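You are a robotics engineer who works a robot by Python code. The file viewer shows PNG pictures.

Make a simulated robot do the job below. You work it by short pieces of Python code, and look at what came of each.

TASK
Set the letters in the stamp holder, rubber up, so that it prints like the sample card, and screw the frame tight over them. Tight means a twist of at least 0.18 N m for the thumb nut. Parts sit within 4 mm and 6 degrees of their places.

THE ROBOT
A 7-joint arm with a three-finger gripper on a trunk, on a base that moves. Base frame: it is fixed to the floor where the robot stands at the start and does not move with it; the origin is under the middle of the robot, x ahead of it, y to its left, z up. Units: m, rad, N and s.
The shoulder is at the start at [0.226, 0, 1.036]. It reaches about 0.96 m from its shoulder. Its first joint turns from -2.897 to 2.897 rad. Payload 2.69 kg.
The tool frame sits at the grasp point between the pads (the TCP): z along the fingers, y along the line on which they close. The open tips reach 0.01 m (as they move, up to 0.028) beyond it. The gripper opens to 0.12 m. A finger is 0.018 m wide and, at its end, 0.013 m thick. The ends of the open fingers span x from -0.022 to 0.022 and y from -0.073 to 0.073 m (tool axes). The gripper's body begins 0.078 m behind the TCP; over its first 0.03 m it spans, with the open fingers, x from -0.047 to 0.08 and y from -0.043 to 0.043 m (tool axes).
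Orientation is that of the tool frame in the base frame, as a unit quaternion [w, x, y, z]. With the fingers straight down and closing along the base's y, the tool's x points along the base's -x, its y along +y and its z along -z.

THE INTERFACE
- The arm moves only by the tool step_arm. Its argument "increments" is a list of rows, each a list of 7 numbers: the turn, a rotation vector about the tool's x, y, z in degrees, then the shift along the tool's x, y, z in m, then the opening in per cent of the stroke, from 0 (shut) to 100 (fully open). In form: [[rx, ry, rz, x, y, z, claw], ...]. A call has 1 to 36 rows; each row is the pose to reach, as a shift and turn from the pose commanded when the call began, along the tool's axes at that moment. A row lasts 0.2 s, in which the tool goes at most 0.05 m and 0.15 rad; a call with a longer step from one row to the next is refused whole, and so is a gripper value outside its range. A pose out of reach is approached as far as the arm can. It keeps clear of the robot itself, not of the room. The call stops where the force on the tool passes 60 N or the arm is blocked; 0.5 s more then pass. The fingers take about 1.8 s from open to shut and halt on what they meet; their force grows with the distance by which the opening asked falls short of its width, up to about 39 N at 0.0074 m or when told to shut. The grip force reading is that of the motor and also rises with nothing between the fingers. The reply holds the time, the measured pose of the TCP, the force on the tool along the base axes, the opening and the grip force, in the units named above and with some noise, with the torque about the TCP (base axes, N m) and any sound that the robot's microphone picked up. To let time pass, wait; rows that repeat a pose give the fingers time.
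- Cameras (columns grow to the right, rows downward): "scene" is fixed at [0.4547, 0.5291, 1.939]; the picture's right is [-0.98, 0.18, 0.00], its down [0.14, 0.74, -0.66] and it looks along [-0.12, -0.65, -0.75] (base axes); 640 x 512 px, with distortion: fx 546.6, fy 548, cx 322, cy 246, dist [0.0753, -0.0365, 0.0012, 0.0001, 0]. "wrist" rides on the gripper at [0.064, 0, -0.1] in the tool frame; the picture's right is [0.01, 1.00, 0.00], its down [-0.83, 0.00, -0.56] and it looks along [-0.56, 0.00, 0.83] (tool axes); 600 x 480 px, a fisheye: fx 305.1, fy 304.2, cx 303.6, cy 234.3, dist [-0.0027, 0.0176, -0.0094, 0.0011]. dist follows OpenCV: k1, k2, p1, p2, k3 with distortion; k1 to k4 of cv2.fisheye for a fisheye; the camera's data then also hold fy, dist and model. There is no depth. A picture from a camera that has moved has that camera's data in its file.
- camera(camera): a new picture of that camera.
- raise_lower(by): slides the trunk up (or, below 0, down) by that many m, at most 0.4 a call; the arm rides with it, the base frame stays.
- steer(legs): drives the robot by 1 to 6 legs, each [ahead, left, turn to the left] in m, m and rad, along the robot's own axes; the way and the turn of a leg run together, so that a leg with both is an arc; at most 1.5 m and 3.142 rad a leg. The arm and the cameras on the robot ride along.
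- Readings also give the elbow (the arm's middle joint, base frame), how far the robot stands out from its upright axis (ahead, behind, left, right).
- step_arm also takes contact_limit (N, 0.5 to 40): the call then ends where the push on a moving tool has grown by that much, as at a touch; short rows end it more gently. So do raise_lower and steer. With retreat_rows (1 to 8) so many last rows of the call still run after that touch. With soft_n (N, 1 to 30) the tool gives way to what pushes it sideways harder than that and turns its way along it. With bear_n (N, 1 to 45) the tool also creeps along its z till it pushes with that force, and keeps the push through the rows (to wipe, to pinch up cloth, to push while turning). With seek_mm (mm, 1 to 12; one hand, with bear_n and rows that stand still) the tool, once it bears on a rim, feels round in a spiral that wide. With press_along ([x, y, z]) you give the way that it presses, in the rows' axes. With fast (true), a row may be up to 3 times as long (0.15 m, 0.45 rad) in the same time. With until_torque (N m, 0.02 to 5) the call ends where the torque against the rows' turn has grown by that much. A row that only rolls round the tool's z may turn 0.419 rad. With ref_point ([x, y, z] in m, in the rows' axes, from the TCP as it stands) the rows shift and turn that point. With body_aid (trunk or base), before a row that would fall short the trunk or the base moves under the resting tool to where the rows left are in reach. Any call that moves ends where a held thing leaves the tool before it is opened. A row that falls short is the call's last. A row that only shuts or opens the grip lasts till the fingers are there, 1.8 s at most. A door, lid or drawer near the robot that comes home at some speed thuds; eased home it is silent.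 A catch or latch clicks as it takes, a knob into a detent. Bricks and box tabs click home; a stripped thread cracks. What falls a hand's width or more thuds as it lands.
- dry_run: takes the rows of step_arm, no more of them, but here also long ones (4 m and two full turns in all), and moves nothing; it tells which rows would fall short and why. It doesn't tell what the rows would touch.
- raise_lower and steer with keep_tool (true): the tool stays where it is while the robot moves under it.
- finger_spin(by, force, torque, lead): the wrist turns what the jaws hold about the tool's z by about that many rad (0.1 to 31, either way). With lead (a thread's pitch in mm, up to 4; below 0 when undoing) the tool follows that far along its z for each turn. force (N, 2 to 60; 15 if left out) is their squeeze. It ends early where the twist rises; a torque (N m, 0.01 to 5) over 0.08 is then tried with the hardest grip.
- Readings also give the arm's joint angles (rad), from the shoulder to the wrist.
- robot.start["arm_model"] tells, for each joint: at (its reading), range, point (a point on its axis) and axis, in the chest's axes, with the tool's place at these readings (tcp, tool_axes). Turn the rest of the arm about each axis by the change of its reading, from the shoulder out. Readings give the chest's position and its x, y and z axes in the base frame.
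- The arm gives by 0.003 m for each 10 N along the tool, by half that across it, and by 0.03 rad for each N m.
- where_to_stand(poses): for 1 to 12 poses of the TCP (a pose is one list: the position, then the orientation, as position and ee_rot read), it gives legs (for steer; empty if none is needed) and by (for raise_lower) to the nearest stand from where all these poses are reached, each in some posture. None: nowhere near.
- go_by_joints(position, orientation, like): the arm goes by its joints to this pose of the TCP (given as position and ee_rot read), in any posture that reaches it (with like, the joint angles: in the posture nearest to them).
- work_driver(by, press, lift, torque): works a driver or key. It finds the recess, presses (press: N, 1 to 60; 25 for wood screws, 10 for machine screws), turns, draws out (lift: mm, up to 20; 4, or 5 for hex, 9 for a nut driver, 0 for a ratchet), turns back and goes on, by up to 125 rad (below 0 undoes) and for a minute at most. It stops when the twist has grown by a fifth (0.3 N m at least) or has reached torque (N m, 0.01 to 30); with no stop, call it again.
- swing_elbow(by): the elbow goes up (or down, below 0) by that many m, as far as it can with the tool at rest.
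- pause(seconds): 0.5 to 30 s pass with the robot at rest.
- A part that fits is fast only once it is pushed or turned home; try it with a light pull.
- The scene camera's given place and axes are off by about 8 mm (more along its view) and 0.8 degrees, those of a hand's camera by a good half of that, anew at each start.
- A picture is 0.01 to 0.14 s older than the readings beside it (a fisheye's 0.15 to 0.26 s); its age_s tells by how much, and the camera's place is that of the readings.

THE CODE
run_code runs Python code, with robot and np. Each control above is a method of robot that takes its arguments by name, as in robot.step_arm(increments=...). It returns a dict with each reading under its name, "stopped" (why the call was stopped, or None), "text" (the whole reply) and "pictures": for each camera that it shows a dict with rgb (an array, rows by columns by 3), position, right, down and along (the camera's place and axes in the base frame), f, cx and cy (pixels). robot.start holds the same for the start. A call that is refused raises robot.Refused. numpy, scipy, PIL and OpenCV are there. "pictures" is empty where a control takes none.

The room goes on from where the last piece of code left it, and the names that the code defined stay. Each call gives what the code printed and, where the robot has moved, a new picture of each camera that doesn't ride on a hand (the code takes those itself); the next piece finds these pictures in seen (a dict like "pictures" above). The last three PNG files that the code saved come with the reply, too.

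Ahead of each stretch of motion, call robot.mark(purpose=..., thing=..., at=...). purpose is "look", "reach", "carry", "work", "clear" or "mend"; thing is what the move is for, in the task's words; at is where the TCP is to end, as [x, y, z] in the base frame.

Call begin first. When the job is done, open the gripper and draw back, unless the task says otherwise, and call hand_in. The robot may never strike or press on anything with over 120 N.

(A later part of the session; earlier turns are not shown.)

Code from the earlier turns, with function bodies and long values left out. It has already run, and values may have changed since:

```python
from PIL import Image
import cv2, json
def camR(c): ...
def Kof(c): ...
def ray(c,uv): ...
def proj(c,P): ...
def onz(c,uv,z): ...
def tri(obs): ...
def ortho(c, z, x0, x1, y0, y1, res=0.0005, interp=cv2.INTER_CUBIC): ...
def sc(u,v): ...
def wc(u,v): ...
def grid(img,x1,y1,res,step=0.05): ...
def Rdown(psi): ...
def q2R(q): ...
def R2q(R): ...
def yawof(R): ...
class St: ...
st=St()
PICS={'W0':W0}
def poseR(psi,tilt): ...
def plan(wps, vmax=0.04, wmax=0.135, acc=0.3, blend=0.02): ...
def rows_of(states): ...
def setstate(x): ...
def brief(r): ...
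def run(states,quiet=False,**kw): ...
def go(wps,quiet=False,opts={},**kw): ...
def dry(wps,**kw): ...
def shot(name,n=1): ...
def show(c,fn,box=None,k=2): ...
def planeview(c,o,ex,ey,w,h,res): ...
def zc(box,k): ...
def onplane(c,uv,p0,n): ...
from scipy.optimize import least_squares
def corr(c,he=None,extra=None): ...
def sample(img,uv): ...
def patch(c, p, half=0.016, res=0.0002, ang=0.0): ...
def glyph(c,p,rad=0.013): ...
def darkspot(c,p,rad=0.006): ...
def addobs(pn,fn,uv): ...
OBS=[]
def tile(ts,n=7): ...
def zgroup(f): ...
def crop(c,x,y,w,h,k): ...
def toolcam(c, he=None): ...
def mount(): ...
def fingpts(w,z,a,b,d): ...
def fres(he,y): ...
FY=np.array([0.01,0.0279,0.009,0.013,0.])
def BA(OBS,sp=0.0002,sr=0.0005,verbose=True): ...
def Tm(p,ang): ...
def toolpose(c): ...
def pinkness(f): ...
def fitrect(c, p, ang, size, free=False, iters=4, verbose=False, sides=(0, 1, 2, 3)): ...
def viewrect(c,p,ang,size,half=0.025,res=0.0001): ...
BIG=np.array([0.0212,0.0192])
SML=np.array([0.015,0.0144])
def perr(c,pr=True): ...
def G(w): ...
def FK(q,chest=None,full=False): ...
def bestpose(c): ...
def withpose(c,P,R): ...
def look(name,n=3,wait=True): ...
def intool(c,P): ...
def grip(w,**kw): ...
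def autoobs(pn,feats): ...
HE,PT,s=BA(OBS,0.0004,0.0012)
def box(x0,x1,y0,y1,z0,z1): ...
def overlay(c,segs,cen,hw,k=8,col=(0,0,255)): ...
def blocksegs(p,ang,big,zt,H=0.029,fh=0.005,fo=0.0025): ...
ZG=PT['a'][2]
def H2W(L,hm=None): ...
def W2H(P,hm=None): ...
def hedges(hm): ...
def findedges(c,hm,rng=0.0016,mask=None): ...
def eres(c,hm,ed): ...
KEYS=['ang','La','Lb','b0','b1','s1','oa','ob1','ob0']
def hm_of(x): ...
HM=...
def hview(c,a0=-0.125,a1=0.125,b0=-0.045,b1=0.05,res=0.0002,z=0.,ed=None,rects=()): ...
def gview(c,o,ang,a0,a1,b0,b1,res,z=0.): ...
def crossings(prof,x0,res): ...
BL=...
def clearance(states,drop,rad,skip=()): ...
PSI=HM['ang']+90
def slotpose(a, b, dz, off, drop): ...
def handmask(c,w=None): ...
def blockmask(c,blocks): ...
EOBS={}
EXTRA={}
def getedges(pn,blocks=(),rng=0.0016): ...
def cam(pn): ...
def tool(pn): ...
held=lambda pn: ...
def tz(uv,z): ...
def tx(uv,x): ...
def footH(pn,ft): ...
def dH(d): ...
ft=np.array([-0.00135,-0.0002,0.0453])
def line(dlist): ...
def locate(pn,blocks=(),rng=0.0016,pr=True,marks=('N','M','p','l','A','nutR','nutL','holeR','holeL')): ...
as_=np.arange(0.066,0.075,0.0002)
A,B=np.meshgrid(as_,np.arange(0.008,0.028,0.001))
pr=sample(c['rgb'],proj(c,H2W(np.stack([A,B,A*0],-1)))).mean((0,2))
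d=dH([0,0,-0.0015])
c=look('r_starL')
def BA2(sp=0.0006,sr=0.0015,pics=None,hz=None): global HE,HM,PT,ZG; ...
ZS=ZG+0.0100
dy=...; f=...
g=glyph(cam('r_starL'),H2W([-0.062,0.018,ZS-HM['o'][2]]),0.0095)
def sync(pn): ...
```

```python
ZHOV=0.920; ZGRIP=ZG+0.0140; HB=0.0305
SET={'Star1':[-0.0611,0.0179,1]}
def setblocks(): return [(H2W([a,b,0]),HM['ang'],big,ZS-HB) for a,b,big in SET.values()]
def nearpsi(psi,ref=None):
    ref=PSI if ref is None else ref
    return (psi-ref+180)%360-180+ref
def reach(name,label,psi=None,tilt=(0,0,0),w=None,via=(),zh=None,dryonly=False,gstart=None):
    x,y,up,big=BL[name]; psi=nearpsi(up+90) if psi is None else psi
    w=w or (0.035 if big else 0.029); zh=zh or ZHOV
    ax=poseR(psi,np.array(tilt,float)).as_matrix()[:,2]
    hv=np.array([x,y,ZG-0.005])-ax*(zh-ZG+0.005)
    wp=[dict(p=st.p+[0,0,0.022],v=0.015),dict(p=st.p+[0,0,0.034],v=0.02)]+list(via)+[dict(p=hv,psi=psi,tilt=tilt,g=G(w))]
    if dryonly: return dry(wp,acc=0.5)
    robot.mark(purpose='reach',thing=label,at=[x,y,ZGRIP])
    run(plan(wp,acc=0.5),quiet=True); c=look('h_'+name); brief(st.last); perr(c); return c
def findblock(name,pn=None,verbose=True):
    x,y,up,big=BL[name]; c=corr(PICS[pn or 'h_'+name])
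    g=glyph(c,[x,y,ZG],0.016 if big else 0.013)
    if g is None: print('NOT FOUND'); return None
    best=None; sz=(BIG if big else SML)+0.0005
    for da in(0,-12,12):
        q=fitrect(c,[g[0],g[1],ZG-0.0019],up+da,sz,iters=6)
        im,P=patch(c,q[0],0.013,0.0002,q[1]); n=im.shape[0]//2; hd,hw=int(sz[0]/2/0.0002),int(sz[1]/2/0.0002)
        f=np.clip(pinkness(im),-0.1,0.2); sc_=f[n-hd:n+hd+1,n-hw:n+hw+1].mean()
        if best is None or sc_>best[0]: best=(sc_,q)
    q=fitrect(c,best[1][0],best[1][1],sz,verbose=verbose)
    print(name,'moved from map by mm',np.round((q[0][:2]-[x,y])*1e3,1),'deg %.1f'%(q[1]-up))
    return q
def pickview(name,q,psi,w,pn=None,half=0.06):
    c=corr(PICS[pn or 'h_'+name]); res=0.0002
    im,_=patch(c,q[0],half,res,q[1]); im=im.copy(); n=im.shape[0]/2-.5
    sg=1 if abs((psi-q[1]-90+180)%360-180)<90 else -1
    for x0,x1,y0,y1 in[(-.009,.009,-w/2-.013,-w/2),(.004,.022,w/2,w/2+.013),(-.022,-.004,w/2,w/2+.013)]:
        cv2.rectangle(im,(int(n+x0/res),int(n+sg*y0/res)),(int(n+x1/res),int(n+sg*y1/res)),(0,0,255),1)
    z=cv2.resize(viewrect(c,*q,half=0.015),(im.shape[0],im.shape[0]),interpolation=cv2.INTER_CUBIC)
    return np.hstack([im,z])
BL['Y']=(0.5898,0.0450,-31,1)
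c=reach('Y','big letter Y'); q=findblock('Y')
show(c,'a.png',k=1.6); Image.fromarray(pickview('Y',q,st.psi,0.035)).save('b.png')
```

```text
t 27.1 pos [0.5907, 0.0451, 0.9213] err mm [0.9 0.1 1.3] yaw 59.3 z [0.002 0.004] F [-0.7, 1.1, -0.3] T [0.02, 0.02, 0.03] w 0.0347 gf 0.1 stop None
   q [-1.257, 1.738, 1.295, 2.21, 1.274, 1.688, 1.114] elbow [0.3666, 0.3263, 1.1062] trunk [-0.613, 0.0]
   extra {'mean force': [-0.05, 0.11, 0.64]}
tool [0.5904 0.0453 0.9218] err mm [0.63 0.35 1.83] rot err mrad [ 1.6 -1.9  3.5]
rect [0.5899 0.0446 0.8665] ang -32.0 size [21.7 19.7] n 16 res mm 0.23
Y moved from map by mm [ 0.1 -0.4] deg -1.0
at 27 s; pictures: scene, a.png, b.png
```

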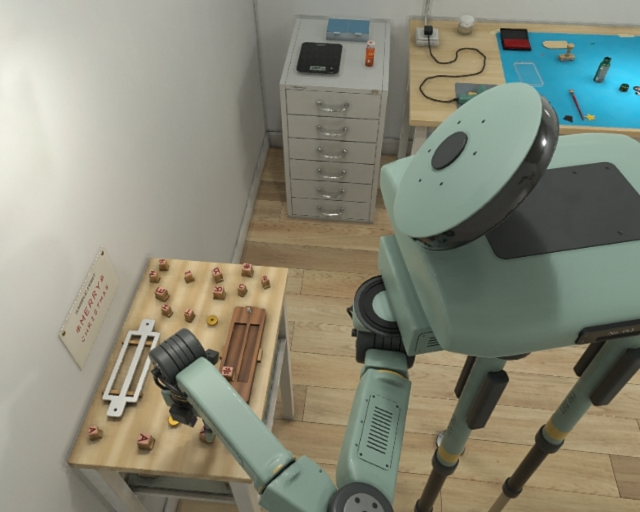

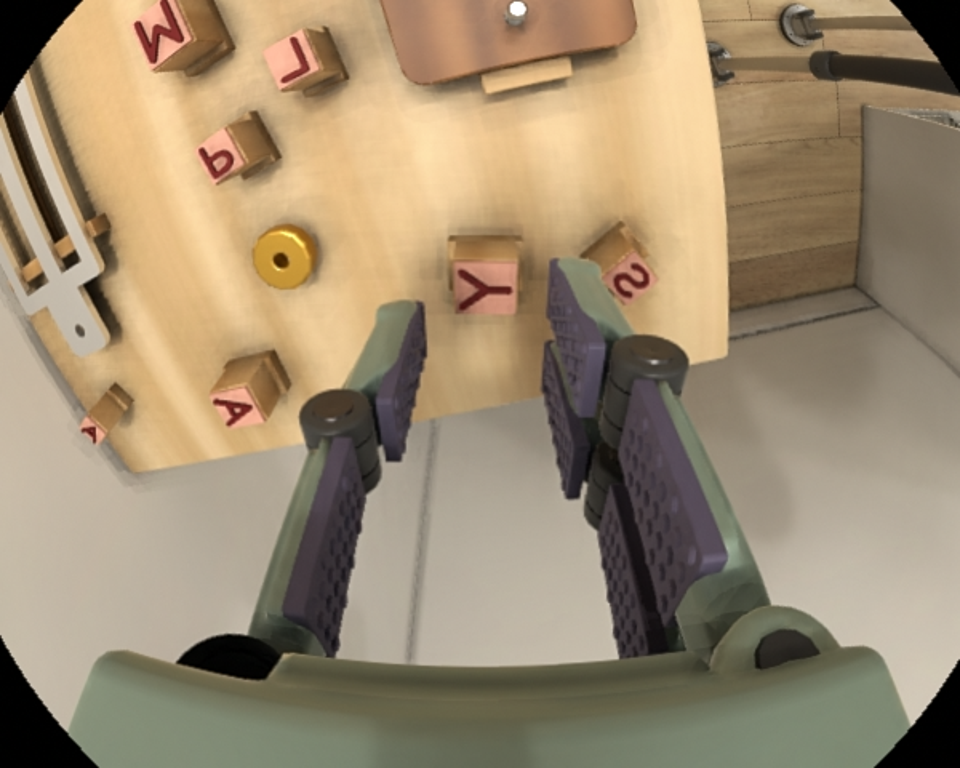

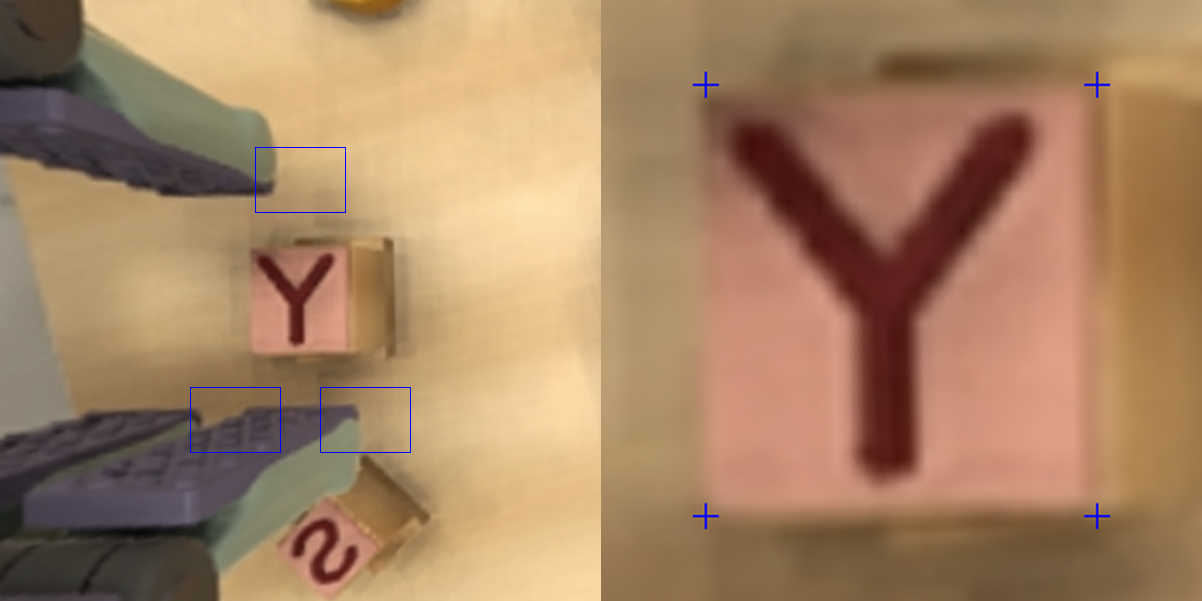

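```python
ZGRIP=ZG+0.0105
HOLD={}
def pick(name,q,xoff=0.,psi=None,pn=None,zgrip=None):
    # xoff: where the block's centre is to lie along the tool's x
    big=BL[name][3]; pn=pn or 'h_'+name; tp,tR=tool(pn)
    psi=nearpsi(q[1]+90,st.psi) if psi is None else psi
    Rt=poseR(psi,st.tilt); zg=(zgrip or ZGRIP)-ZG
    tgt=np.r_[q[0][:2],ZG]-Rt.apply([xoff,0,zg]); cmd=st.p+(tgt-tp); ax=Rt.as_matrix()[:,2]
    run(plan([dict(p=cmd-ax*0.027,psi=psi,v=0.015),dict(p=cmd,v=0.012)],acc=0.6),quiet=True)
    r=grip((0.022 if big else 0.016)-0.0028,quiet=True)
    c=look('c_'+name,wait=False); brief(r)
    z=0.5*(tool('c_'+name)[0][2]-ZG)+0.5*zg if not np.any(st.tilt) else zg
    t=toolcam(c); sz=(BIG if big else SML)+0.0005
    qq=fitrect(t,[xoff,0,z+0.0019],90,sz,sides=(1,3),verbose=True)
    g=glyph(t,[qq[0][0],0,z],0.0105 if big else 0.0078)
    HOLD.update(name=name,big=big,z=z,x=qq[0][0],g=g,q=qq); print('in hand: x %.2f z %.2f'%(qq[0][0]*1e3,z*1e3),'glyph',np.round(g*1e3,2))
    ok=abs(r['gripper_width']-(0.022 if big else 0.016))<0.0009 and r['gripper_force']>5
    if not ok: print('GRIP NOT AS EXPECTED')
    return ok
BROW={1:0.01795,0:-0.01495}
YF=-0.0001
def carry(label,a,psi=None,via=(),db=-0.003,da=0.003,zc_=None):
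    big=HOLD['big']; drop=HOLD['z']+HB; psi=PSI if psi is None else psi
    hv=H2W([a+da-HOLD['x'],BROW[big]+db,0.0028+drop]); zc_=zc_ or ZS+drop+0.012
    fin=H2W([a-HOLD['x'],BROW[big],-0.0087+drop])
    ax=st.R.as_matrix()[:,2]
    wp=[dict(p=st.p-ax*(zc_-st.p[2]),v=0.025)]+list(via)+[dict(p=np.r_[(hv+dH([0.006,0,0]))[:2],zc_],psi=psi,tilt=(0,0,0)),dict(p=hv+dH([0.002,0,0.012]),v=0.014),dict(p=hv,v=0.008)]
    S=plan(wp,acc=0.5); print(len(S),'rows; clearance',clearance([s_ for s_ in S if np.hypot(*(s_[:2]-st.p[:2]))>0.004],drop,0.017,skip=(HOLD['name'],)))
    robot.mark(purpose='carry',thing=label,at=list(fin))
    run(S,quiet=True); pn='p_'+HOLD['name']; c=look(pn); brief(st.last); perr(c); return measure(pn)
def heldblk(pn):
    tp,tR=tool(pn); p=tp+tR.apply([HOLD['x'],0,HOLD['z']+HB]); return [(p,HM['ang'],HOLD['big'],p[2])]
def measure(pn):
    EXTRA.pop(pn,None); locate(pn,heldblk(pn)+setblocks())
    g=glyph(toolcam(PICS[pn]),HOLD['g'],0.0105 if HOLD['big'] else 0.0078); print('slip mm',np.round((g-HOLD['g'])[:2]*1e3,2))
    f,dy=footH(pn,[HOLD['x'],YF,HOLD['z']+HB]); print('foot',np.round(f*1e3,2),'dyaw %.2f'%dy); return f,dy
def placeview(pn,fn='a.png'):
    c=cam(pn); tp,tR=tool(pn); a=W2H(tp)[0]
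    rects=[H2W([[aa-w,b-d,0],[aa+w,b-d,0],[aa+w,b+d,0],[aa-w,b+d,0]]) for aa,b,big in SET.values() for w,d in[((.010,.011) if big else (.0078,.008))]]
    i1=hview(c,a-0.055,a+0.045,-0.04,0.045,0.00014,z=ZS-0.001-HM['o'][2],rects=rects)
    i2=np.array(Image.fromarray(c['rgb']).crop((245,140,365,280)).resize((520,607),Image.BICUBIC))
    i2=cv2.resize(i2,(520,i1.shape[0])); Image.fromarray(np.hstack([i1,i2])).save(fn)
if pick('Y',q):
    f,dy=carry('big letter Y',-0.0408); placeview('p_Y')
```

```text
t 29.6 pos [0.5889, 0.0433, 0.8773] err mm [-0.4 -0.9  0.2] yaw 58.3 z [ 0.003 -0.001] F [-0.6, -0.2, -0.4] T [-0.01, 0.0, -0.02] w 0.022 gf 10.8 stop None
   q [-1.26, 1.686, 1.395, 2.253, 1.374, 1.634, 1.115] elbow [0.369, 0.33, 1.0816] trunk [-0.613, 0.0]
   extra {'mean force': [0.14, -0.07, 0.07], "joints allow a turn about the tool's z of": [1.92, -3.316]}
rect [-0.0022 -0.      0.0116] ang 91.3 size [21.7 19.7] n 8 res mm 0.19
in hand: x -2.16 z 9.72 glyph [-1.84 -1.58  9.72]
12 rows; clearance (0.0212, 's1')
t 32.8 pos [0.5309, -0.0945, 0.9] err mm [1.2 1.1 0.7] yaw 73.7 z [-0.002 -0.001] F [0.6, 0.1, 1.0] T [0.0, 0.02, -0.02] w 0.022 gf 10.8 stop None
   q [-0.951, 1.868, 1.356, 2.377, 1.211, 1.497, 0.41] elbow [0.4529, 0.2597, 1.1498] trunk [-0.613, 0.0]
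   extra {'mean force': [0.08, -0.19, -0.16]}
tool [ 0.531  -0.0952  0.9002] err mm [1.21 0.49 0.9 ] rot err mrad [-2.5  1.  -1.6]
locate [-0.5  -0.12 -0.29 -0.91  0.15 -0.1 ] n {0: 11, 1: 11, 4: 11, 5: 21, 8: 11, 9: 26, 11: 6} med mm 0.051 ['N', 'M', 'p'] [ 0.12  0.12 -0.15 -0.02 -0.06  0.16]
slip mm [-0.66 -0.15]
foot [-38.12  15.64   3.34] dyaw -0.02
at 33 s; pictures: scene, a.png
```

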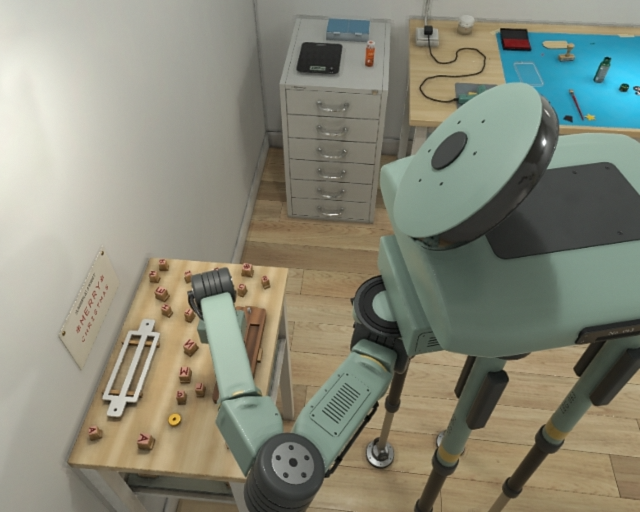

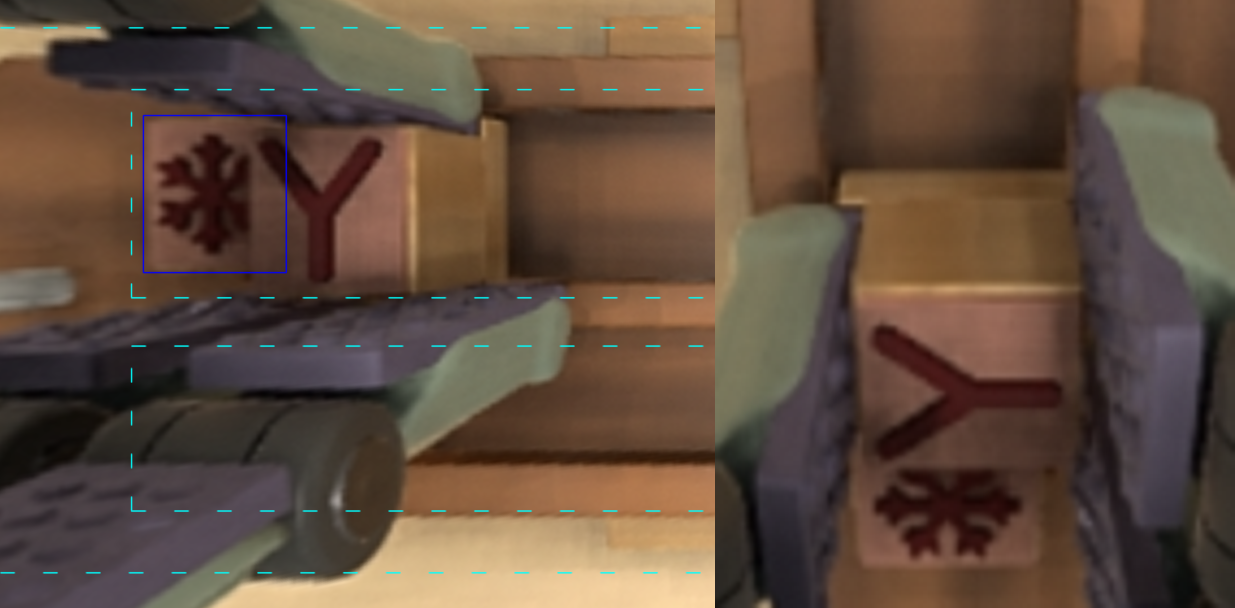

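```python
def redimg(c,p,hx,hy,res=0.0001):
    X,Y=np.meshgrid(np.arange(-hx,hx,res),np.arange(-hy,hy,res),indexing='ij')
    f=sample(c['rgb'],proj(c,np.stack([X+p[0],Y+p[1],np.full_like(X,p[2])],-1)))
    return np.clip((f[...,0]-f[...,1])/(f[...,0]+f[...,1]+1),0.2,0.5).astype(np.float32)
def slip(pn):
    hx,hy=(0.0088,0.0095) if HOLD['big'] else (0.0066,0.0068); p=[HOLD['x'],0,HOLD['z']]
    a=redimg(toolcam(PICS['c_'+HOLD['name']]),p,hx,hy); b=redimg(toolcam(PICS[pn]),p,hx+0.004,hy+0.002)
    m=cv2.matchTemplate(b,a,cv2.TM_CCOEFF_NORMED); i,j=np.unravel_index(m.argmax(),m.shape)
    return np.array([i*0.0001-0.004,j*0.0001-0.002]),float(m.max())
def measure(pn):
    EXTRA.pop(pn,None); locate(pn,heldblk(pn)+setblocks())
    sl,sc_=slip(pn); print('slip mm',np.round(sl*1e3,2),'match %.2f'%sc_)
    f,dy=footH(pn,[HOLD['x']+sl[0],YF,HOLD['z']+HB]); print('foot',np.round(f*1e3,2),'dyaw %.2f'%dy); return f,dy
f,dy=measure('p_Y')
def enter(f,dy,a,b=None,zin=-0.0027):
    b=BROW[HOLD['big']] if b is None else b
    da,db=a-f[0],b-f[1]; z0=f[2]
    L=[[da*0.25,db*0.55,0],[da*0.7,db,min(0,0.0026-z0)*0.5],[da,db,min(0,0.0022-z0)],[da,db,0.0008-z0],[da,db,-0.001-z0],[da,db,zin-z0],[da,db,zin-z0]]
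    S=line([dH(l) for l in L])
    for x in S: x[3]-=dy
    run(S,quiet=True); pn='e_'+HOLD['name']; look(pn); brief(st.last)
    return measure(pn)
f,dy=enter(f,dy,-0.0409); placeview('e_Y')
```

```text
locate [-0.5  -0.12 -0.29 -0.91  0.15 -0.1 ] n {0: 11, 1: 11, 4: 11, 5: 21, 8: 11, 9: 26, 11: 6} med mm 0.051 ['N', 'M', 'p'] [ 0.12  0.12 -0.15 -0.02 -0.06  0.16]
slip mm [0. 0.] match 0.99
foot [-38.12  15.64   3.34] dyaw -0.02
t 34.9 pos [0.5328, -0.0941, 0.8947] err mm [ 0.1 -0.5  1.5] yaw 73.7 z [-0.002 -0.001] F [0.0, -0.6, 0.3] T [0.0, 0.02, 0.02] w 0.022 gf 11.7 stop None
   q [-0.951, 1.862, 1.374, 2.375, 1.227, 1.491, 0.414] elbow [0.4518, 0.258, 1.1451] trunk [-0.613, 0.0]
   extra {'mean force': [0.27, -0.21, 0.07]}
locate [-0.08  0.12 -0.51 -2.29 -0.45  0.19] n {0: 9, 1: 10, 4: 12, 5: 21, 8: 10, 9: 25, 11: 6} med mm 0.047 ['N', 'M', 'p'] [ 0.06  0.08 -0.28  0.06  0.38  0.33]
slip mm [0. 0.] match 0.99
foot [-39.65  17.7   -2.31] dyaw 0.01
at 35 s; pictures: scene, a.png
```

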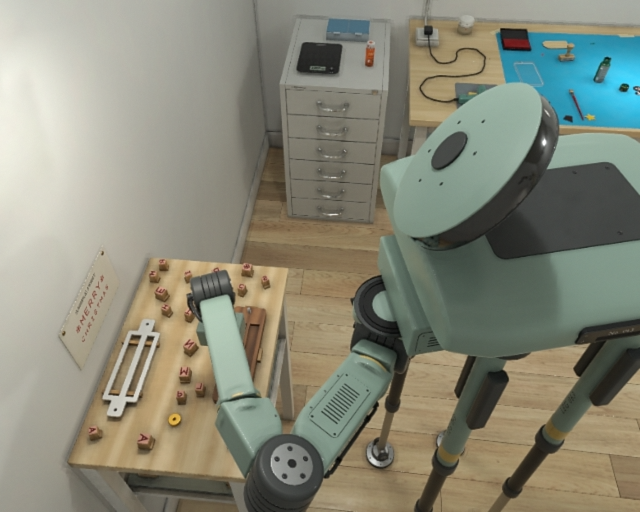

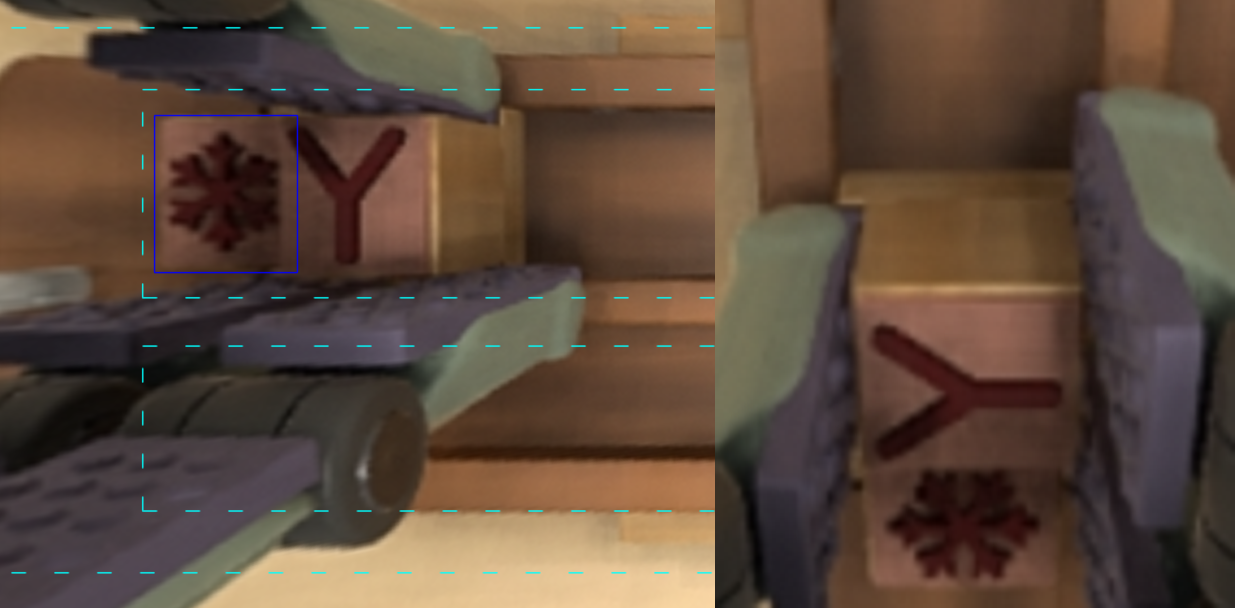

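```python
def seat(f,a,b=None,zf=-0.0090):
    b=BROW[HOLD['big']] if b is None else b
    da,db,dz=a-f[0],b-f[1],zf-f[2]
    run(line([dH(l) for l in [[da*0.5,db*0.5,dz*0.3],[da,db,dz*0.65],[da,db,dz*0.9],[da,db,dz],[da,db,dz]]]),quiet=True)
    pn='s_'+HOLD['name']; look(pn); brief(st.last); return measure(pn)
def release(label,w,shift=0.):
    robot.mark(purpose='clear',thing=label,at=list(st.p+[0,0,0.035]))
    x=np.r_[st.p+dH([0,shift,0]),st.psi,st.tilt,G(w)]; r=run([x],quiet=True)
    pn='r_'+HOLD['name']; c=look(pn,wait=False); brief(r); locate(pn,heldblk(pn)+setblocks()); sync(pn)
    # pose of the set letter from its glyph, with the offset known from the in-hand picture
    tp,tR=tool(pn); go_=(HOLD['g']-[HOLD['x'],0,HOLD['z']]); go_[2]=0
    p=tp+tR.apply(HOLD['g']); p[2]=ZS
    hx,hy=(0.0088,0.0095) if HOLD['big'] else (0.0066,0.0068)
    zt=tp[2]-ZS; a_=redimg(toolcam(PICS['c_'+HOLD['name']]),[HOLD['x'],0,HOLD['z']],hx,hy); b_=redimg(toolcam(c),[HOLD['x'],0,zt],hx+0.004,hy+0.003)
    m=cv2.matchTemplate(b_,a_,cv2.TM_CCOEFF_NORMED); i,j=np.unravel_index(m.argmax(),m.shape)
    L=W2H(tp+tR.apply([HOLD['x']+i*1e-4-0.004,YF+j*1e-4-0.003,zt])); print('set at',np.round(L*1e3,2),'match %.2f'%m.max())
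    SET[HOLD['name']]=[L[0],L[1],HOLD['big']]; BL.pop(HOLD['name'],None); return pn
f,dy=seat(f,-0.0409,0.0181)
placeview('s_Y')
```

```text
t 36.6 pos [0.5346, -0.0937, 0.8875] err mm [ 1.1 -1.2  1. ] yaw 73.7 z [-0.002 -0.001] F [-0.2, -0.6, 0.7] T [0.0, -0.01, 0.0] w 0.022 gf 11.4 stop None
   q [-0.953, 1.855, 1.395, 2.379, 1.248, 1.482, 0.417] elbow [0.4544, 0.258, 1.1422] trunk [-0.613, 0.0]
   extra {'mean force': [-0.34, 0.57, 0.71]}
locate [-0.34  0.24  0.03 -0.14 -0.24 -0.18] n {0: 7, 1: 9, 4: 12, 5: 21, 8: 11, 9: 25, 11: 6} med mm 0.040 ['N', 'M', 'p'] [-0.09  0.04 -0.1  -0.16  0.4   0.07]
slip mm [0. 0.] match 0.99
foot [-41.72  18.12  -9.09] dyaw -0.01
at 37 s; pictures: scene, a.png
```

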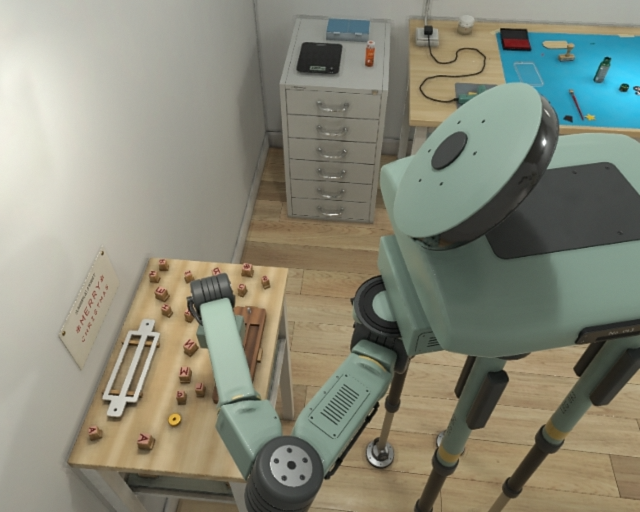

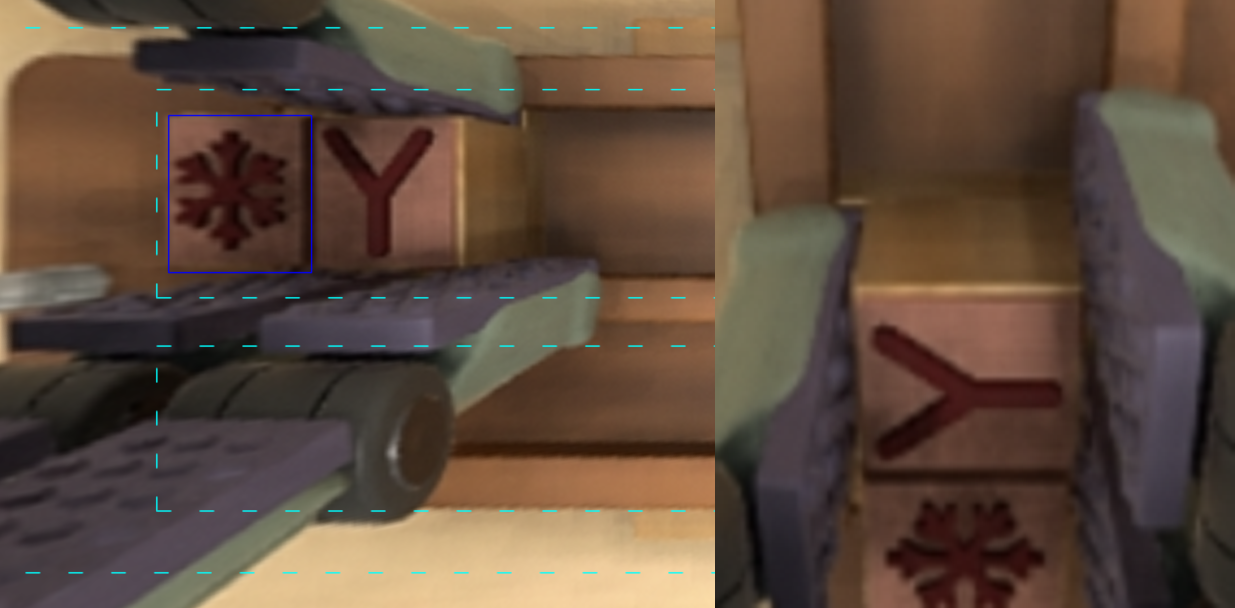

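```python
pn=release('big letter Y',0.027)
g=glyph(cam(pn),H2W([-0.062,0.018,ZS-HM['o'][2]]),0.0092); print('star',np.round(W2H(g)*1e3,2)); SET['Star1'][:2]=W2H(g)[:2]
c=reach('R1','big letter R (first)',psi=78); q=findblock('R1')
show(c,'a.png',k=2); Image.fromarray(pickview('R1',q,st.psi,0.035)).save('b.png')
```

```text
t 37.2 pos [0.5346, -0.0937, 0.8875] err mm [ 1.1 -1.2  1. ] yaw 73.7 z [-0.002 -0.001] F [-0.9, 0.6, -0.5] T [0.03, -0.01, -0.02] w 0.0263 gf 0.0 stop None
   q [-0.953, 1.855, 1.393, 2.381, 1.248, 1.482, 0.417] elbow [0.4518, 0.2583, 1.1431] trunk [-0.613, 0.0]
   extra {'mean force': [-0.38, 0.54, 0.16], "joints allow a turn about the tool's z of": [2.618, -3.491]}
locate [-0.13  0.37 -0.11 -0.17 -0.07  0.31] n {0: 8, 1: 10, 4: 11, 5: 20, 8: 11, 9: 25, 11: 6} med mm 0.029 ['N', 'M', 'p'] [-0.09  0.05 -0.03 -0.12  0.32 -0.02]
set at [-41.23  18.01  22.18] match 0.99
star [-61.7   18.38  22.18]
t 40.4 pos [0.5479, -0.2998, 0.9214] err mm [0.9 0.2 1.4] yaw 77.8 z [ 0.002 -0.006] F [0.1, -0.4, -0.4] T [-0.02, 0.01, -0.04] w 0.0345 gf 0.1 stop None
   q [-0.284, 1.869, 1.443, 1.981, 1.251, 1.562, 0.068] elbow [0.5667, 0.0624, 1.1456] trunk [-0.613, 0.0]
   extra {'mean force': [0.18, 0.19, -0.1]}
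tool [ 0.5475 -0.3     0.9212] err mm [ 0.49 -0.04  1.21] rot err mrad [-3.9 -2.3 -2.8]
rect [ 0.5466 -0.2987  0.8665] ang 164.8 size [21.7 19.7] n 16 res mm 0.31
R1 moved from map by mm [-0.4  1.3] deg -3.2
at 40 s; pictures: scene, a.png, b.png
```

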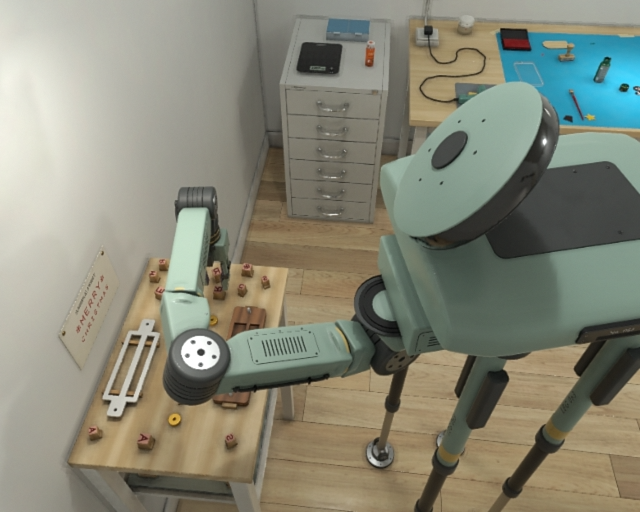

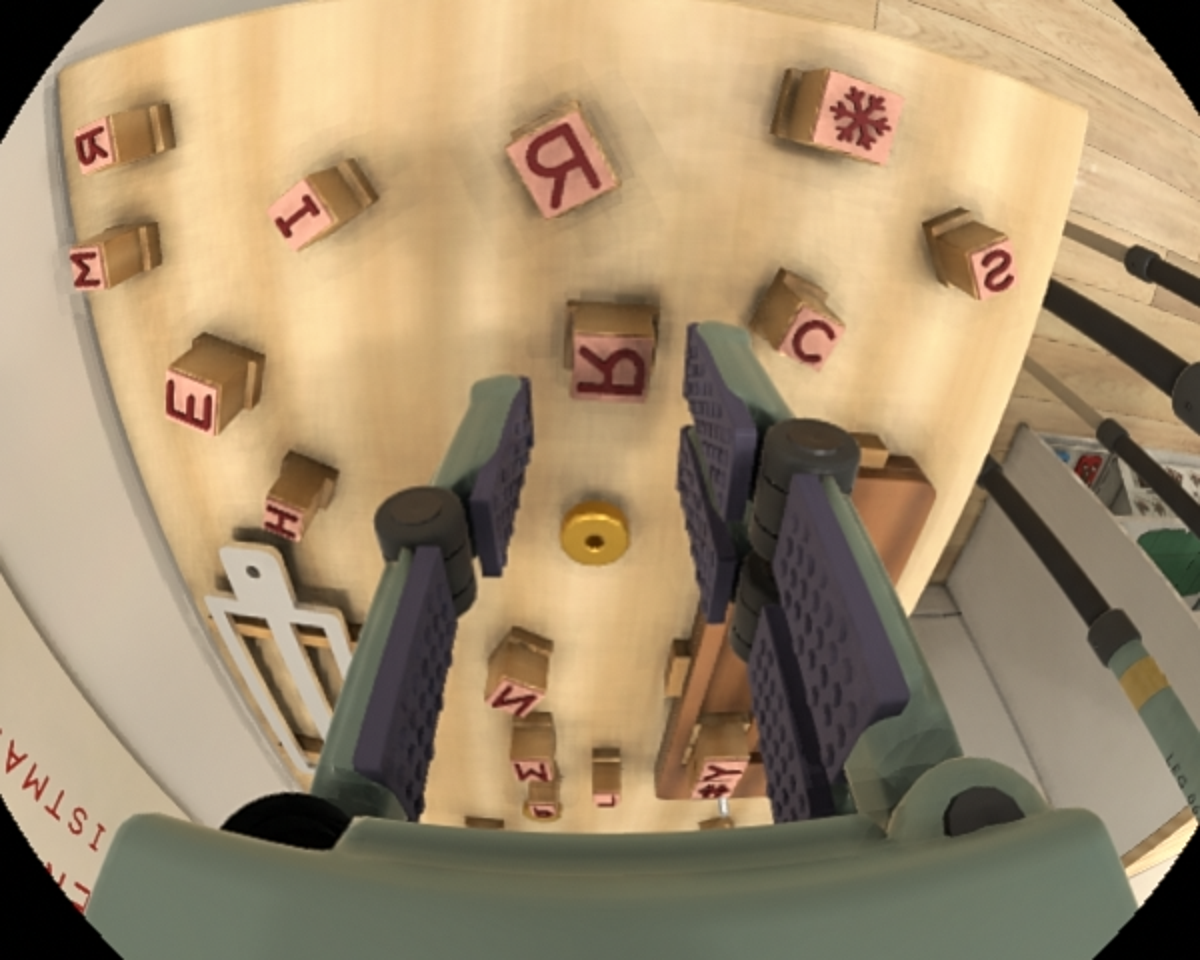

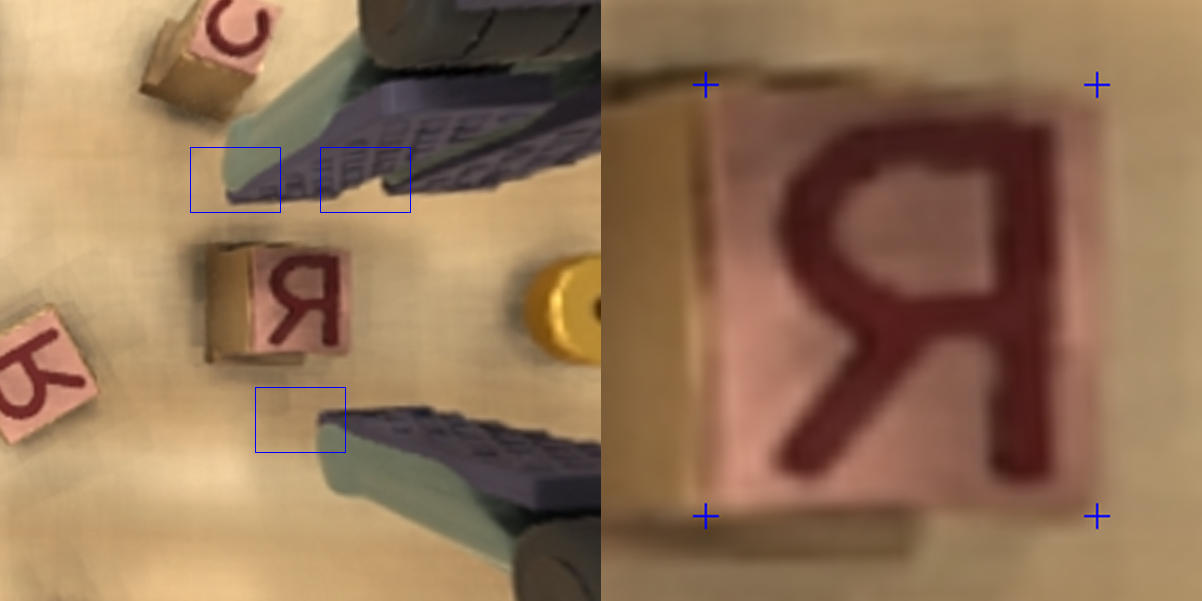

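```python
c=corr(PICS['h_R1'])
Image.fromarray(grid(ortho(c,ZG-0.001,0.41,0.73,-0.44,-0.21,0.0003),0.73,-0.21,0.0003)).save('a.png')
```

```text
at 40 s; pictures: a.png
```

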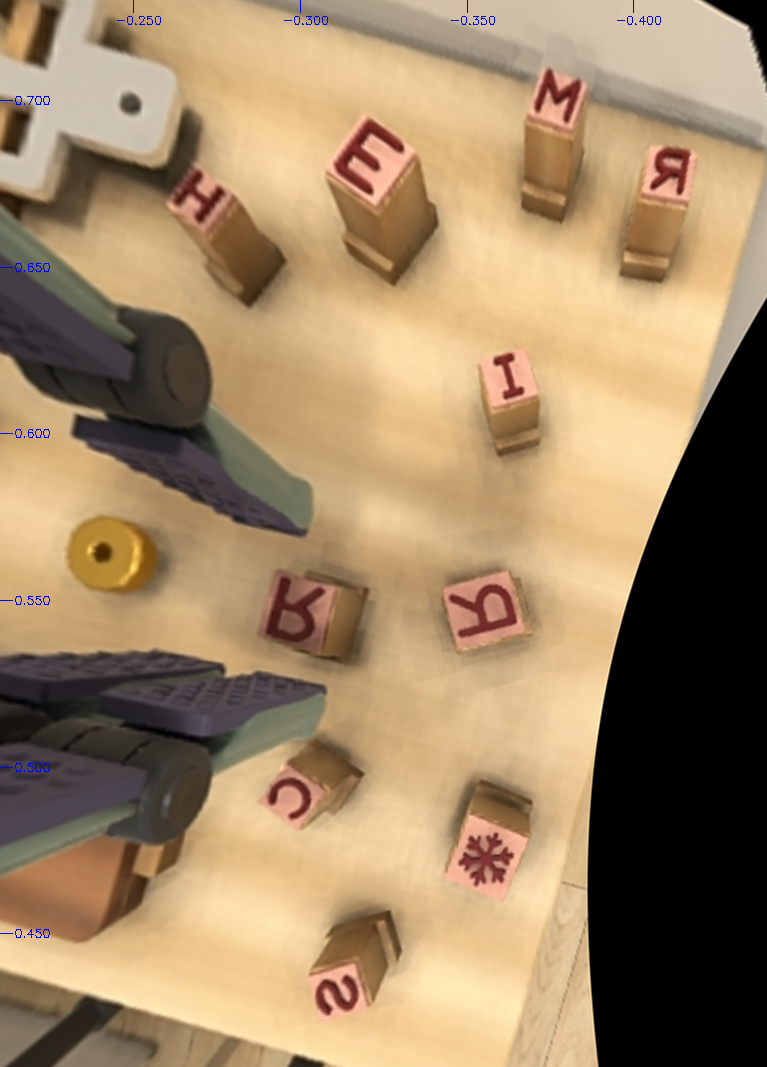

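```python
BL.update({'R2':(0.547,-0.355,-75,1),'E':(0.682,-0.321,142,1),'m':(0.701,-0.377,-13,0),'r':(0.678,-0.411,-8,0),'i':(0.617,-0.362,11,0),'h':(0.671,-0.270,52,0),'c':(0.490,-0.297,55,0),'s2':(0.432,-0.311,110,0),'Star2':(0.472,-0.356,-20,1)})
ims=[]
for n,pn in[(k,'h_R1') for k in('R2','E','m','r','i','h','c','s2','Star2')]+[('s1','h_Y'),('a','h_starL'),('M','p_Y')]:
    qq=findblock(n,pn); BL[n]=(qq[0][0],qq[0][1],qq[1],BL[n][3]); ims.append(viewrect(corr(PICS[pn]),*qq,half=0.022,res=0.00015))
Image.fromarray(tile(ims,4)).save('a.png')
print(BL)
```

```text
rect [ 0.5472 -0.3546  0.8665] ang -76.4 size [21.7 19.7] n 16 res mm 0.24
R2 moved from map by mm [0.2 0.4] deg -1.4
rect [ 0.6822 -0.3211  0.8665] ang 143.9 size [21.7 19.7] n 16 res mm 0.18
E moved from map by mm [ 0.2 -0.1] deg 1.9
rect [ 0.7008 -0.3775  0.8665] ang -19.8 size [15.5 14.9] n 16 res mm 0.41
m moved from map by mm [-0.2 -0.5] deg -6.8
rect [ 0.6787 -0.4108  0.8665] ang -11.8 size [15.5 14.9] n 16 res mm 0.46
r moved from map by mm [0.7 0.2] deg -3.8
rect [ 0.6169 -0.3625  0.8665] ang 16.2 size [15.5 14.9] n 16 res mm 0.09
i moved from map by mm [-0.1 -0.5] deg 5.2
rect [ 0.6706 -0.2695  0.8665] ang 50.4 size [15.5 14.9] n 16 res mm 0.79
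h moved from map by mm [-0.4  0.5] deg -1.6
rect [ 0.4911 -0.2975  0.8665] ang 53.2 size [15.5 14.9] n 16 res mm 0.30
c moved from map by mm [ 1.1 -0.5] deg -1.8
rect [ 0.4324 -0.3112  0.8665] ang 106.5 size [15.5 14.9] n 16 res mm 0.23
s2 moved from map by mm [ 0.4 -0.2] deg -3.5
rect [ 0.4727 -0.3558  0.8665] ang -22.9 size [21.7 19.7] n 16 res mm 0.09
Star2 moved from map by mm [0.7 0.2] deg -2.9
rect [0.545  0.0662 0.8665] ang 14.6 size [15.5 14.9] n 16 res mm 0.19
s1 moved from map by mm [1.  0.2] deg -0.4
rect [ 0.807  -0.0011  0.8665] ang 184.5 size [15.5 14.9] n 16 res mm 0.10
a moved from map by mm [ 0.  -0.1] deg -0.5
rect [ 0.631  -0.0942  0.8665] ang 79.4 size [21.7 19.7] n 16 res mm 0.18
M moved from map by mm [1.  1.8] deg -0.6
{'R1': (0.547, -0.3, 168, 1), 'R2': (np.float64(0.5472354542815949), np.float64(-0.3545614308515533), np.float64(-76.41537625993011), 1), 'E': (np.float64(0.6822229923761621), np.float64(-0.3211361210508256), np.float64(143.9057775186085), 1), 'M': (np.float64(0.630979986605337), np.float64(-0.09424229079241198), np.float64(79.40779394093494), 1), 'Star2': (np.float64(0.472748087984959), np.float64(-0.3557697643532781), np.float64(-22.862311519058164), 1), 'A': (0.709, 0.035, 162, 1), 'N': (0.618, -0.161, 35, 1), 'p': (0.639, -0.044, 83, 0), 'l': (0.599, -0.052, 90, 0), 's1': (np.float64(0.5449941038883288), np.float64(0.06620223126925691), np.float64(14.611235165141958), 0), 'a': (np.float64(0.8070439553028745), np.float64(-0.001143081864768553), np.float64(184.53706993301975), 0), 'm': (np.float64(0.7007835798027158), np.float64(-0.3774561616780285), np.float64(-19.799342098565994), 0), 't': (0.619, -0.25, 60, 0), 's2': (np.float64(0.4323723091091507), np.float64(-0.3112261743326253), np.float64(106.5247325568632), 0), 'i': (np.float64(0.6168799235197432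), np.float64(-0.3625187971367667), np.float64(16.22321964873681), 0), 'r': (np.float64(0.6786952279767386), np.float64(-0.41079241293879765), np.float64(-11.830775078295222), 0), 'h': (np.float64(0.670596535193928), np.float64(-0.26953112093840037), np.float64(50.35301931612061), 0), 'c': (np.float64(0.49111300716224227), np.float64(-0.2975313553528047), np.float64(53.18618464329739), 0)}
at 40 s; pictures: a.png
```

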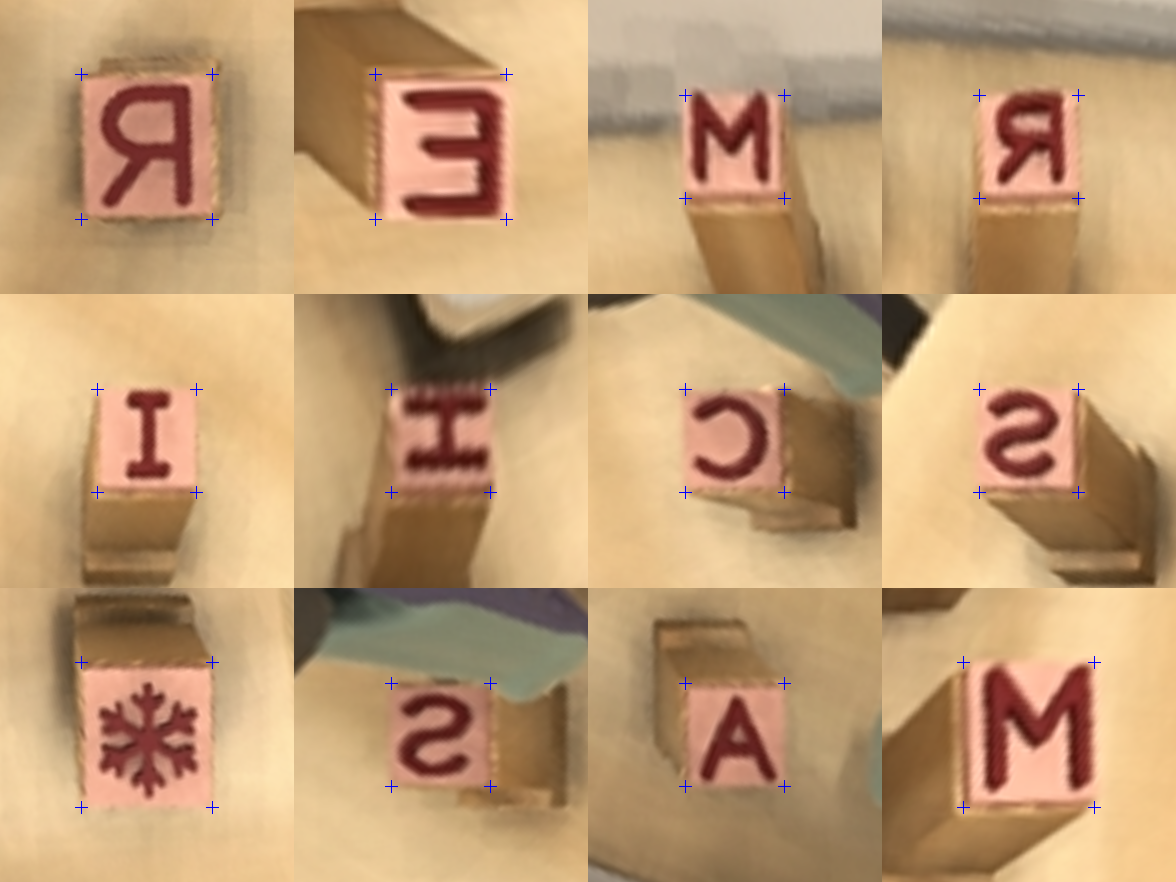

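```python
BL['h']=(0.6706,-0.2695,-39.6,0)
def vismarks(pn,marks,blocks=(),maxtan=1.6):
    c=cam(pn); hm_=handmask(c); bm=blockmask(c,blocks) if blocks else hm_; out=[]
    for m in marks:
        if m not in PT: continue
        g=zgroup(m); rad=0.006 if g!='glyph' else (0.013 if m[0].isupper() else 0.0105)
        ring=PT[m]+rad*np.array([[np.cos(a),np.sin(a),0] for a in np.arange(0,6.28,0.3)]); uv=proj(c,np.vstack([ring,PT[m]]))
        if uv[:,1].min()<1 or uv[:,1].max()>400 or uv[:,0].min()<1 or uv[:,0].max()>598 or np.hypot(uv[:,0]-c['cx'],uv[:,1]-c['cy']).max()>330: continue
        if g!='hole' and (hm_|bm)[uv[:,1].astype(int),uv[:,0].astype(int)].any(): continue
        d=PT[m]-c['position']
        if np.hypot(*d[:2])>-d[2]*maxtan: continue
        p=darkspot(c,PT[m]) if g!='glyph' else glyph(c,PT[m],rad)
        if p is not None and np.linalg.norm(p-PT[m])<0.003: out.append((m,proj(c,p)))
    return out
for n in('R2','E','m','r','i','h','c','s2','Star2'): PT[n]=glyph(corr(PICS['h_R1']),[*BL[n][:2],ZG],0.013 if BL[n][3] else 0.0105)
have={(p,f) for p,f,_ in OBS}
for pn in('h_R1','L1','h_Y'):
    for m,uv in vismarks(pn,['R1','R2','E','m','r','i','h','c','s2','Star2','N','M','p','l','A','nutR','nutL','holeR','holeL']+(['Y','s1'] if pn=='h_Y' else [])):
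        if (pn,m) not in have: addobs(pn,m,uv); print(pn,m,end='; ')
KEEP={'W0','L1','p_starL','p_starL2','p_starL4','p_starL6'}
for k in list(EOBS):
    if k not in KEEP: EOBS.pop(k)
BA2(hz=-0.0122); ZS=ZG+0.0100; ZGRIP=ZG+0.0105; PSI=HM['ang']+90
def footH(pn,ft):
    tp,tR=tool(pn); return W2H(tp+tR.apply(ft)),(yawof(tR)-PSI+90)%180-90
def carry(label,a,flip=False,via=(),db=0.003,da=0.003,zc_=None,psi=None):
    big=HOLD['big']; drop=HOLD['z']+HB; psi=psi if psi is not None else PSI+(180 if flip else 0); sg=-1 if flip else 1
    hv=H2W([a+da-sg*HOLD['x'],BROW[big]-sg*db,0.0026+drop]); zc_=zc_ or ZS+drop+0.012
    fin=H2W([a-sg*HOLD['x'],BROW[big],-0.0087+drop])
    ax=st.R.as_matrix()[:,2]
    wp=[dict(p=st.p-ax*(zc_-st.p[2]),v=0.025)]+list(via)+[dict(p=np.r_[(hv+dH([0.006,0,0]))[:2],zc_],psi=psi,tilt=(0,0,0)),dict(p=hv+dH([0.002,0,0.012]),v=0.014),dict(p=hv,v=0.008)]
    S=plan(wp,acc=0.5); print(len(S),'rows; clearance',clearance([s_ for s_ in S if np.hypot(*(s_[:2]-st.p[:2]))>0.004],drop,0.017,skip=(HOLD['name'],)))
    robot.mark(purpose='carry',thing=label,at=list(fin))
    run(S,quiet=True); pn='p_'+HOLD['name']; c=look(pn); brief(st.last); perr(c); return measure(pn)
def marksnow(): return [m for m in list(BL)+['nutR','nutL','holeR','holeL'] if m in PT and m!=HOLD.get('name')]
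def measure(pn):
    EXTRA.pop(pn,None); locate(pn,heldblk(pn)+setblocks(),marks=marksnow())
    sl,sc_=slip(pn); print('slip mm',np.round(sl*1e3,2),'match %.2f'%sc_)
    f,dy=footH(pn,[HOLD['x']+sl[0],YF,HOLD['z']+HB]); print('foot',np.round(f*1e3,2),'dyaw %.2f'%dy); return f,dy
def placeview(pn,fn='a.png'):
    c=cam(pn); tp,tR=tool(pn); a=W2H(tp)[0]
    rects=[H2W([[aa-w,b-d,0],[aa+w,b-d,0],[aa+w,b+d,0],[aa-w,b+d,0]]) for aa,b,big in SET.values() for w,d in[((.010,.011) if big else (.0078,.008))]]
    i1=hview(c,a-0.055,a+0.045,-0.04,0.045,0.00014,z=ZS-0.001-HM['o'][2],rects=rects)
    i2=np.array(Image.fromarray(c['rgb']).crop((245,140,365,280)).resize((520,607),Image.BICUBIC))
    i2=cv2.resize(i2,(520,i1.shape[0])); Image.fromarray(np.hstack([i1,i2])).save(fn)
EXTRA.pop('h_R1')
q=findblock('R1')
dry([dict(p=H2W([-0.02,0.018,0.06]),psi=PSI+180)])
if pick('R1',q,psi=q[1]-90):
    f,dy=carry('big letter R (first)',-0.0207,flip=True); placeview('p_R1'); show(PICS['p_R1'],'b.png',k=1.6)
```

```text
h_R1 R1; h_R1 R2; h_R1 E; h_R1 m; h_R1 r; h_R1 i; h_R1 h; h_R1 c; h_R1 s2; h_R1 Star2; h_R1 N; h_R1 nutR; h_R1 holeR; L1 R2; L1 i; L1 c; h_Y p; h_Y l; h_Y A; h_Y nutL; h_Y holeL; h_Y Y; HE [-0.04 -5.54  1.19 -2.15  2.04  3.41] sd [0.22 0.44 0.78 1.13 1.29 1.23] cost 97.1 fing [ 9.9  27.79  8.98 13.15  0.12]
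{'glyph': 0.8684, 'hole': 0.855, 'nut': 0.8504, 'stud': 0.874} {'o': [0.5054, -0.126, 0.8562], 'ang': -16.2085, 'La': 0.0729, 'Lb': 0.0729, 'b0': 0.0034, 'b1': 0.0326, 's0': -0.0034, 's1': -0.0265, 'oa': 0.1183, 'ob1': 0.0412, 'ob0': -0.0351}
  L1 [-0.07  0.7   0.3   0.62  0.72 -0.59]
  W0 [-0.07  0.    0.24 -0.62 -0.53 -0.05]
  g_starL [ 0.19 -0.44 -0.1   0.16 -0.38  1.22]
  h_R1 [-0.31  0.3  -0.72  0.44  0.01 -0.82]
  h_Y [-0.15  0.11  0.23  0.05 -0.18  0.5 ]
  h_starL [-0.22  0.04  0.28  0.43  0.87 -0.9 ]
  p_starL [ 0.32 -0.32  0.11  0.06 -1.19  0.41]
  p_starL2 [ 0.03 -0.05 -0.21 -0.53  0.07  0.62]
  p_starL4 [ 0.3  -0.17 -0.18 -0.58  0.17  0.61]
  p_starL6 [-0.   -0.08 -0.07  0.12  0.89 -0.26]
rect [ 0.5466 -0.2987  0.8665] ang 164.7 size [21.7 19.7] n 16 res mm 0.32
R1 moved from map by mm [-0.4  1.3] deg -3.3
27 rows every row is in reach
t 42.8 pos [0.5469, -0.2987, 0.8789] err mm [ 0.8 -0.   1.2] yaw 74.6 z [ 0.002 -0.003] F [0.6, -0.9, 0.0] T [-0.04, 0.0, 0.01] w 0.0219 gf 11.3 stop None
   q [-0.281, 1.817, 1.518, 2.016, 1.33, 1.51, 0.105] elbow [0.5724, 0.063, 1.1269] trunk [-0.613, 0.0]
   extra {'mean force': [0.07, -0.05, 0.04], "joints allow a turn about the tool's z of": [2.793, -3.142]}
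rect [-0.0001 -0.      0.0122] ang 89.5 size [21.7 19.7] n 8 res mm 0.11
in hand: x -0.13 z 10.33 glyph [-0.91  0.6  10.33]
31 rows; clearance (0.0239, 'R2')
t 49.9 pos [0.531, -0.1155, 0.8988] err mm [ 0.5 -0.8 -0.8] yaw 253.6 z [ 0.004 -0.002] F [-0.3, -0.6, 0.6] T [0.0, 0.01, 0.01] w 0.0219 gf 11.5 stop None
   q [-0.89, 1.915, 1.382, 2.356, 1.197, 1.457, -2.765] elbow [0.4644, 0.2376, 1.1618] trunk [-0.613, 0.0]
   extra {'mean force': [0.01, -0.21, -0.16]}
tool [ 0.5312 -0.1149  0.8996] err mm [ 0.68 -0.11 -0.07] rot err mrad [ 0.3 -1.4 -1.3]
locate [-0.25 -0.09 -0.2   1.61  0.45  1.64] n {0: 6, 1: 12, 3: 6, 4: 4, 5: 20, 6: 1, 7: 3, 8: 10, 9: 31, 10: 1} med mm 0.042 ['M', 'N', 'l'] [ 0.13 -0.19 -0.14 -0.1   0.07  0.26]
slip mm [0. 0.] match 0.93
foot [-17.84  21.36   2.23] dyaw 0.02
at 50 s; pictures: scene, a.png, b.png
```

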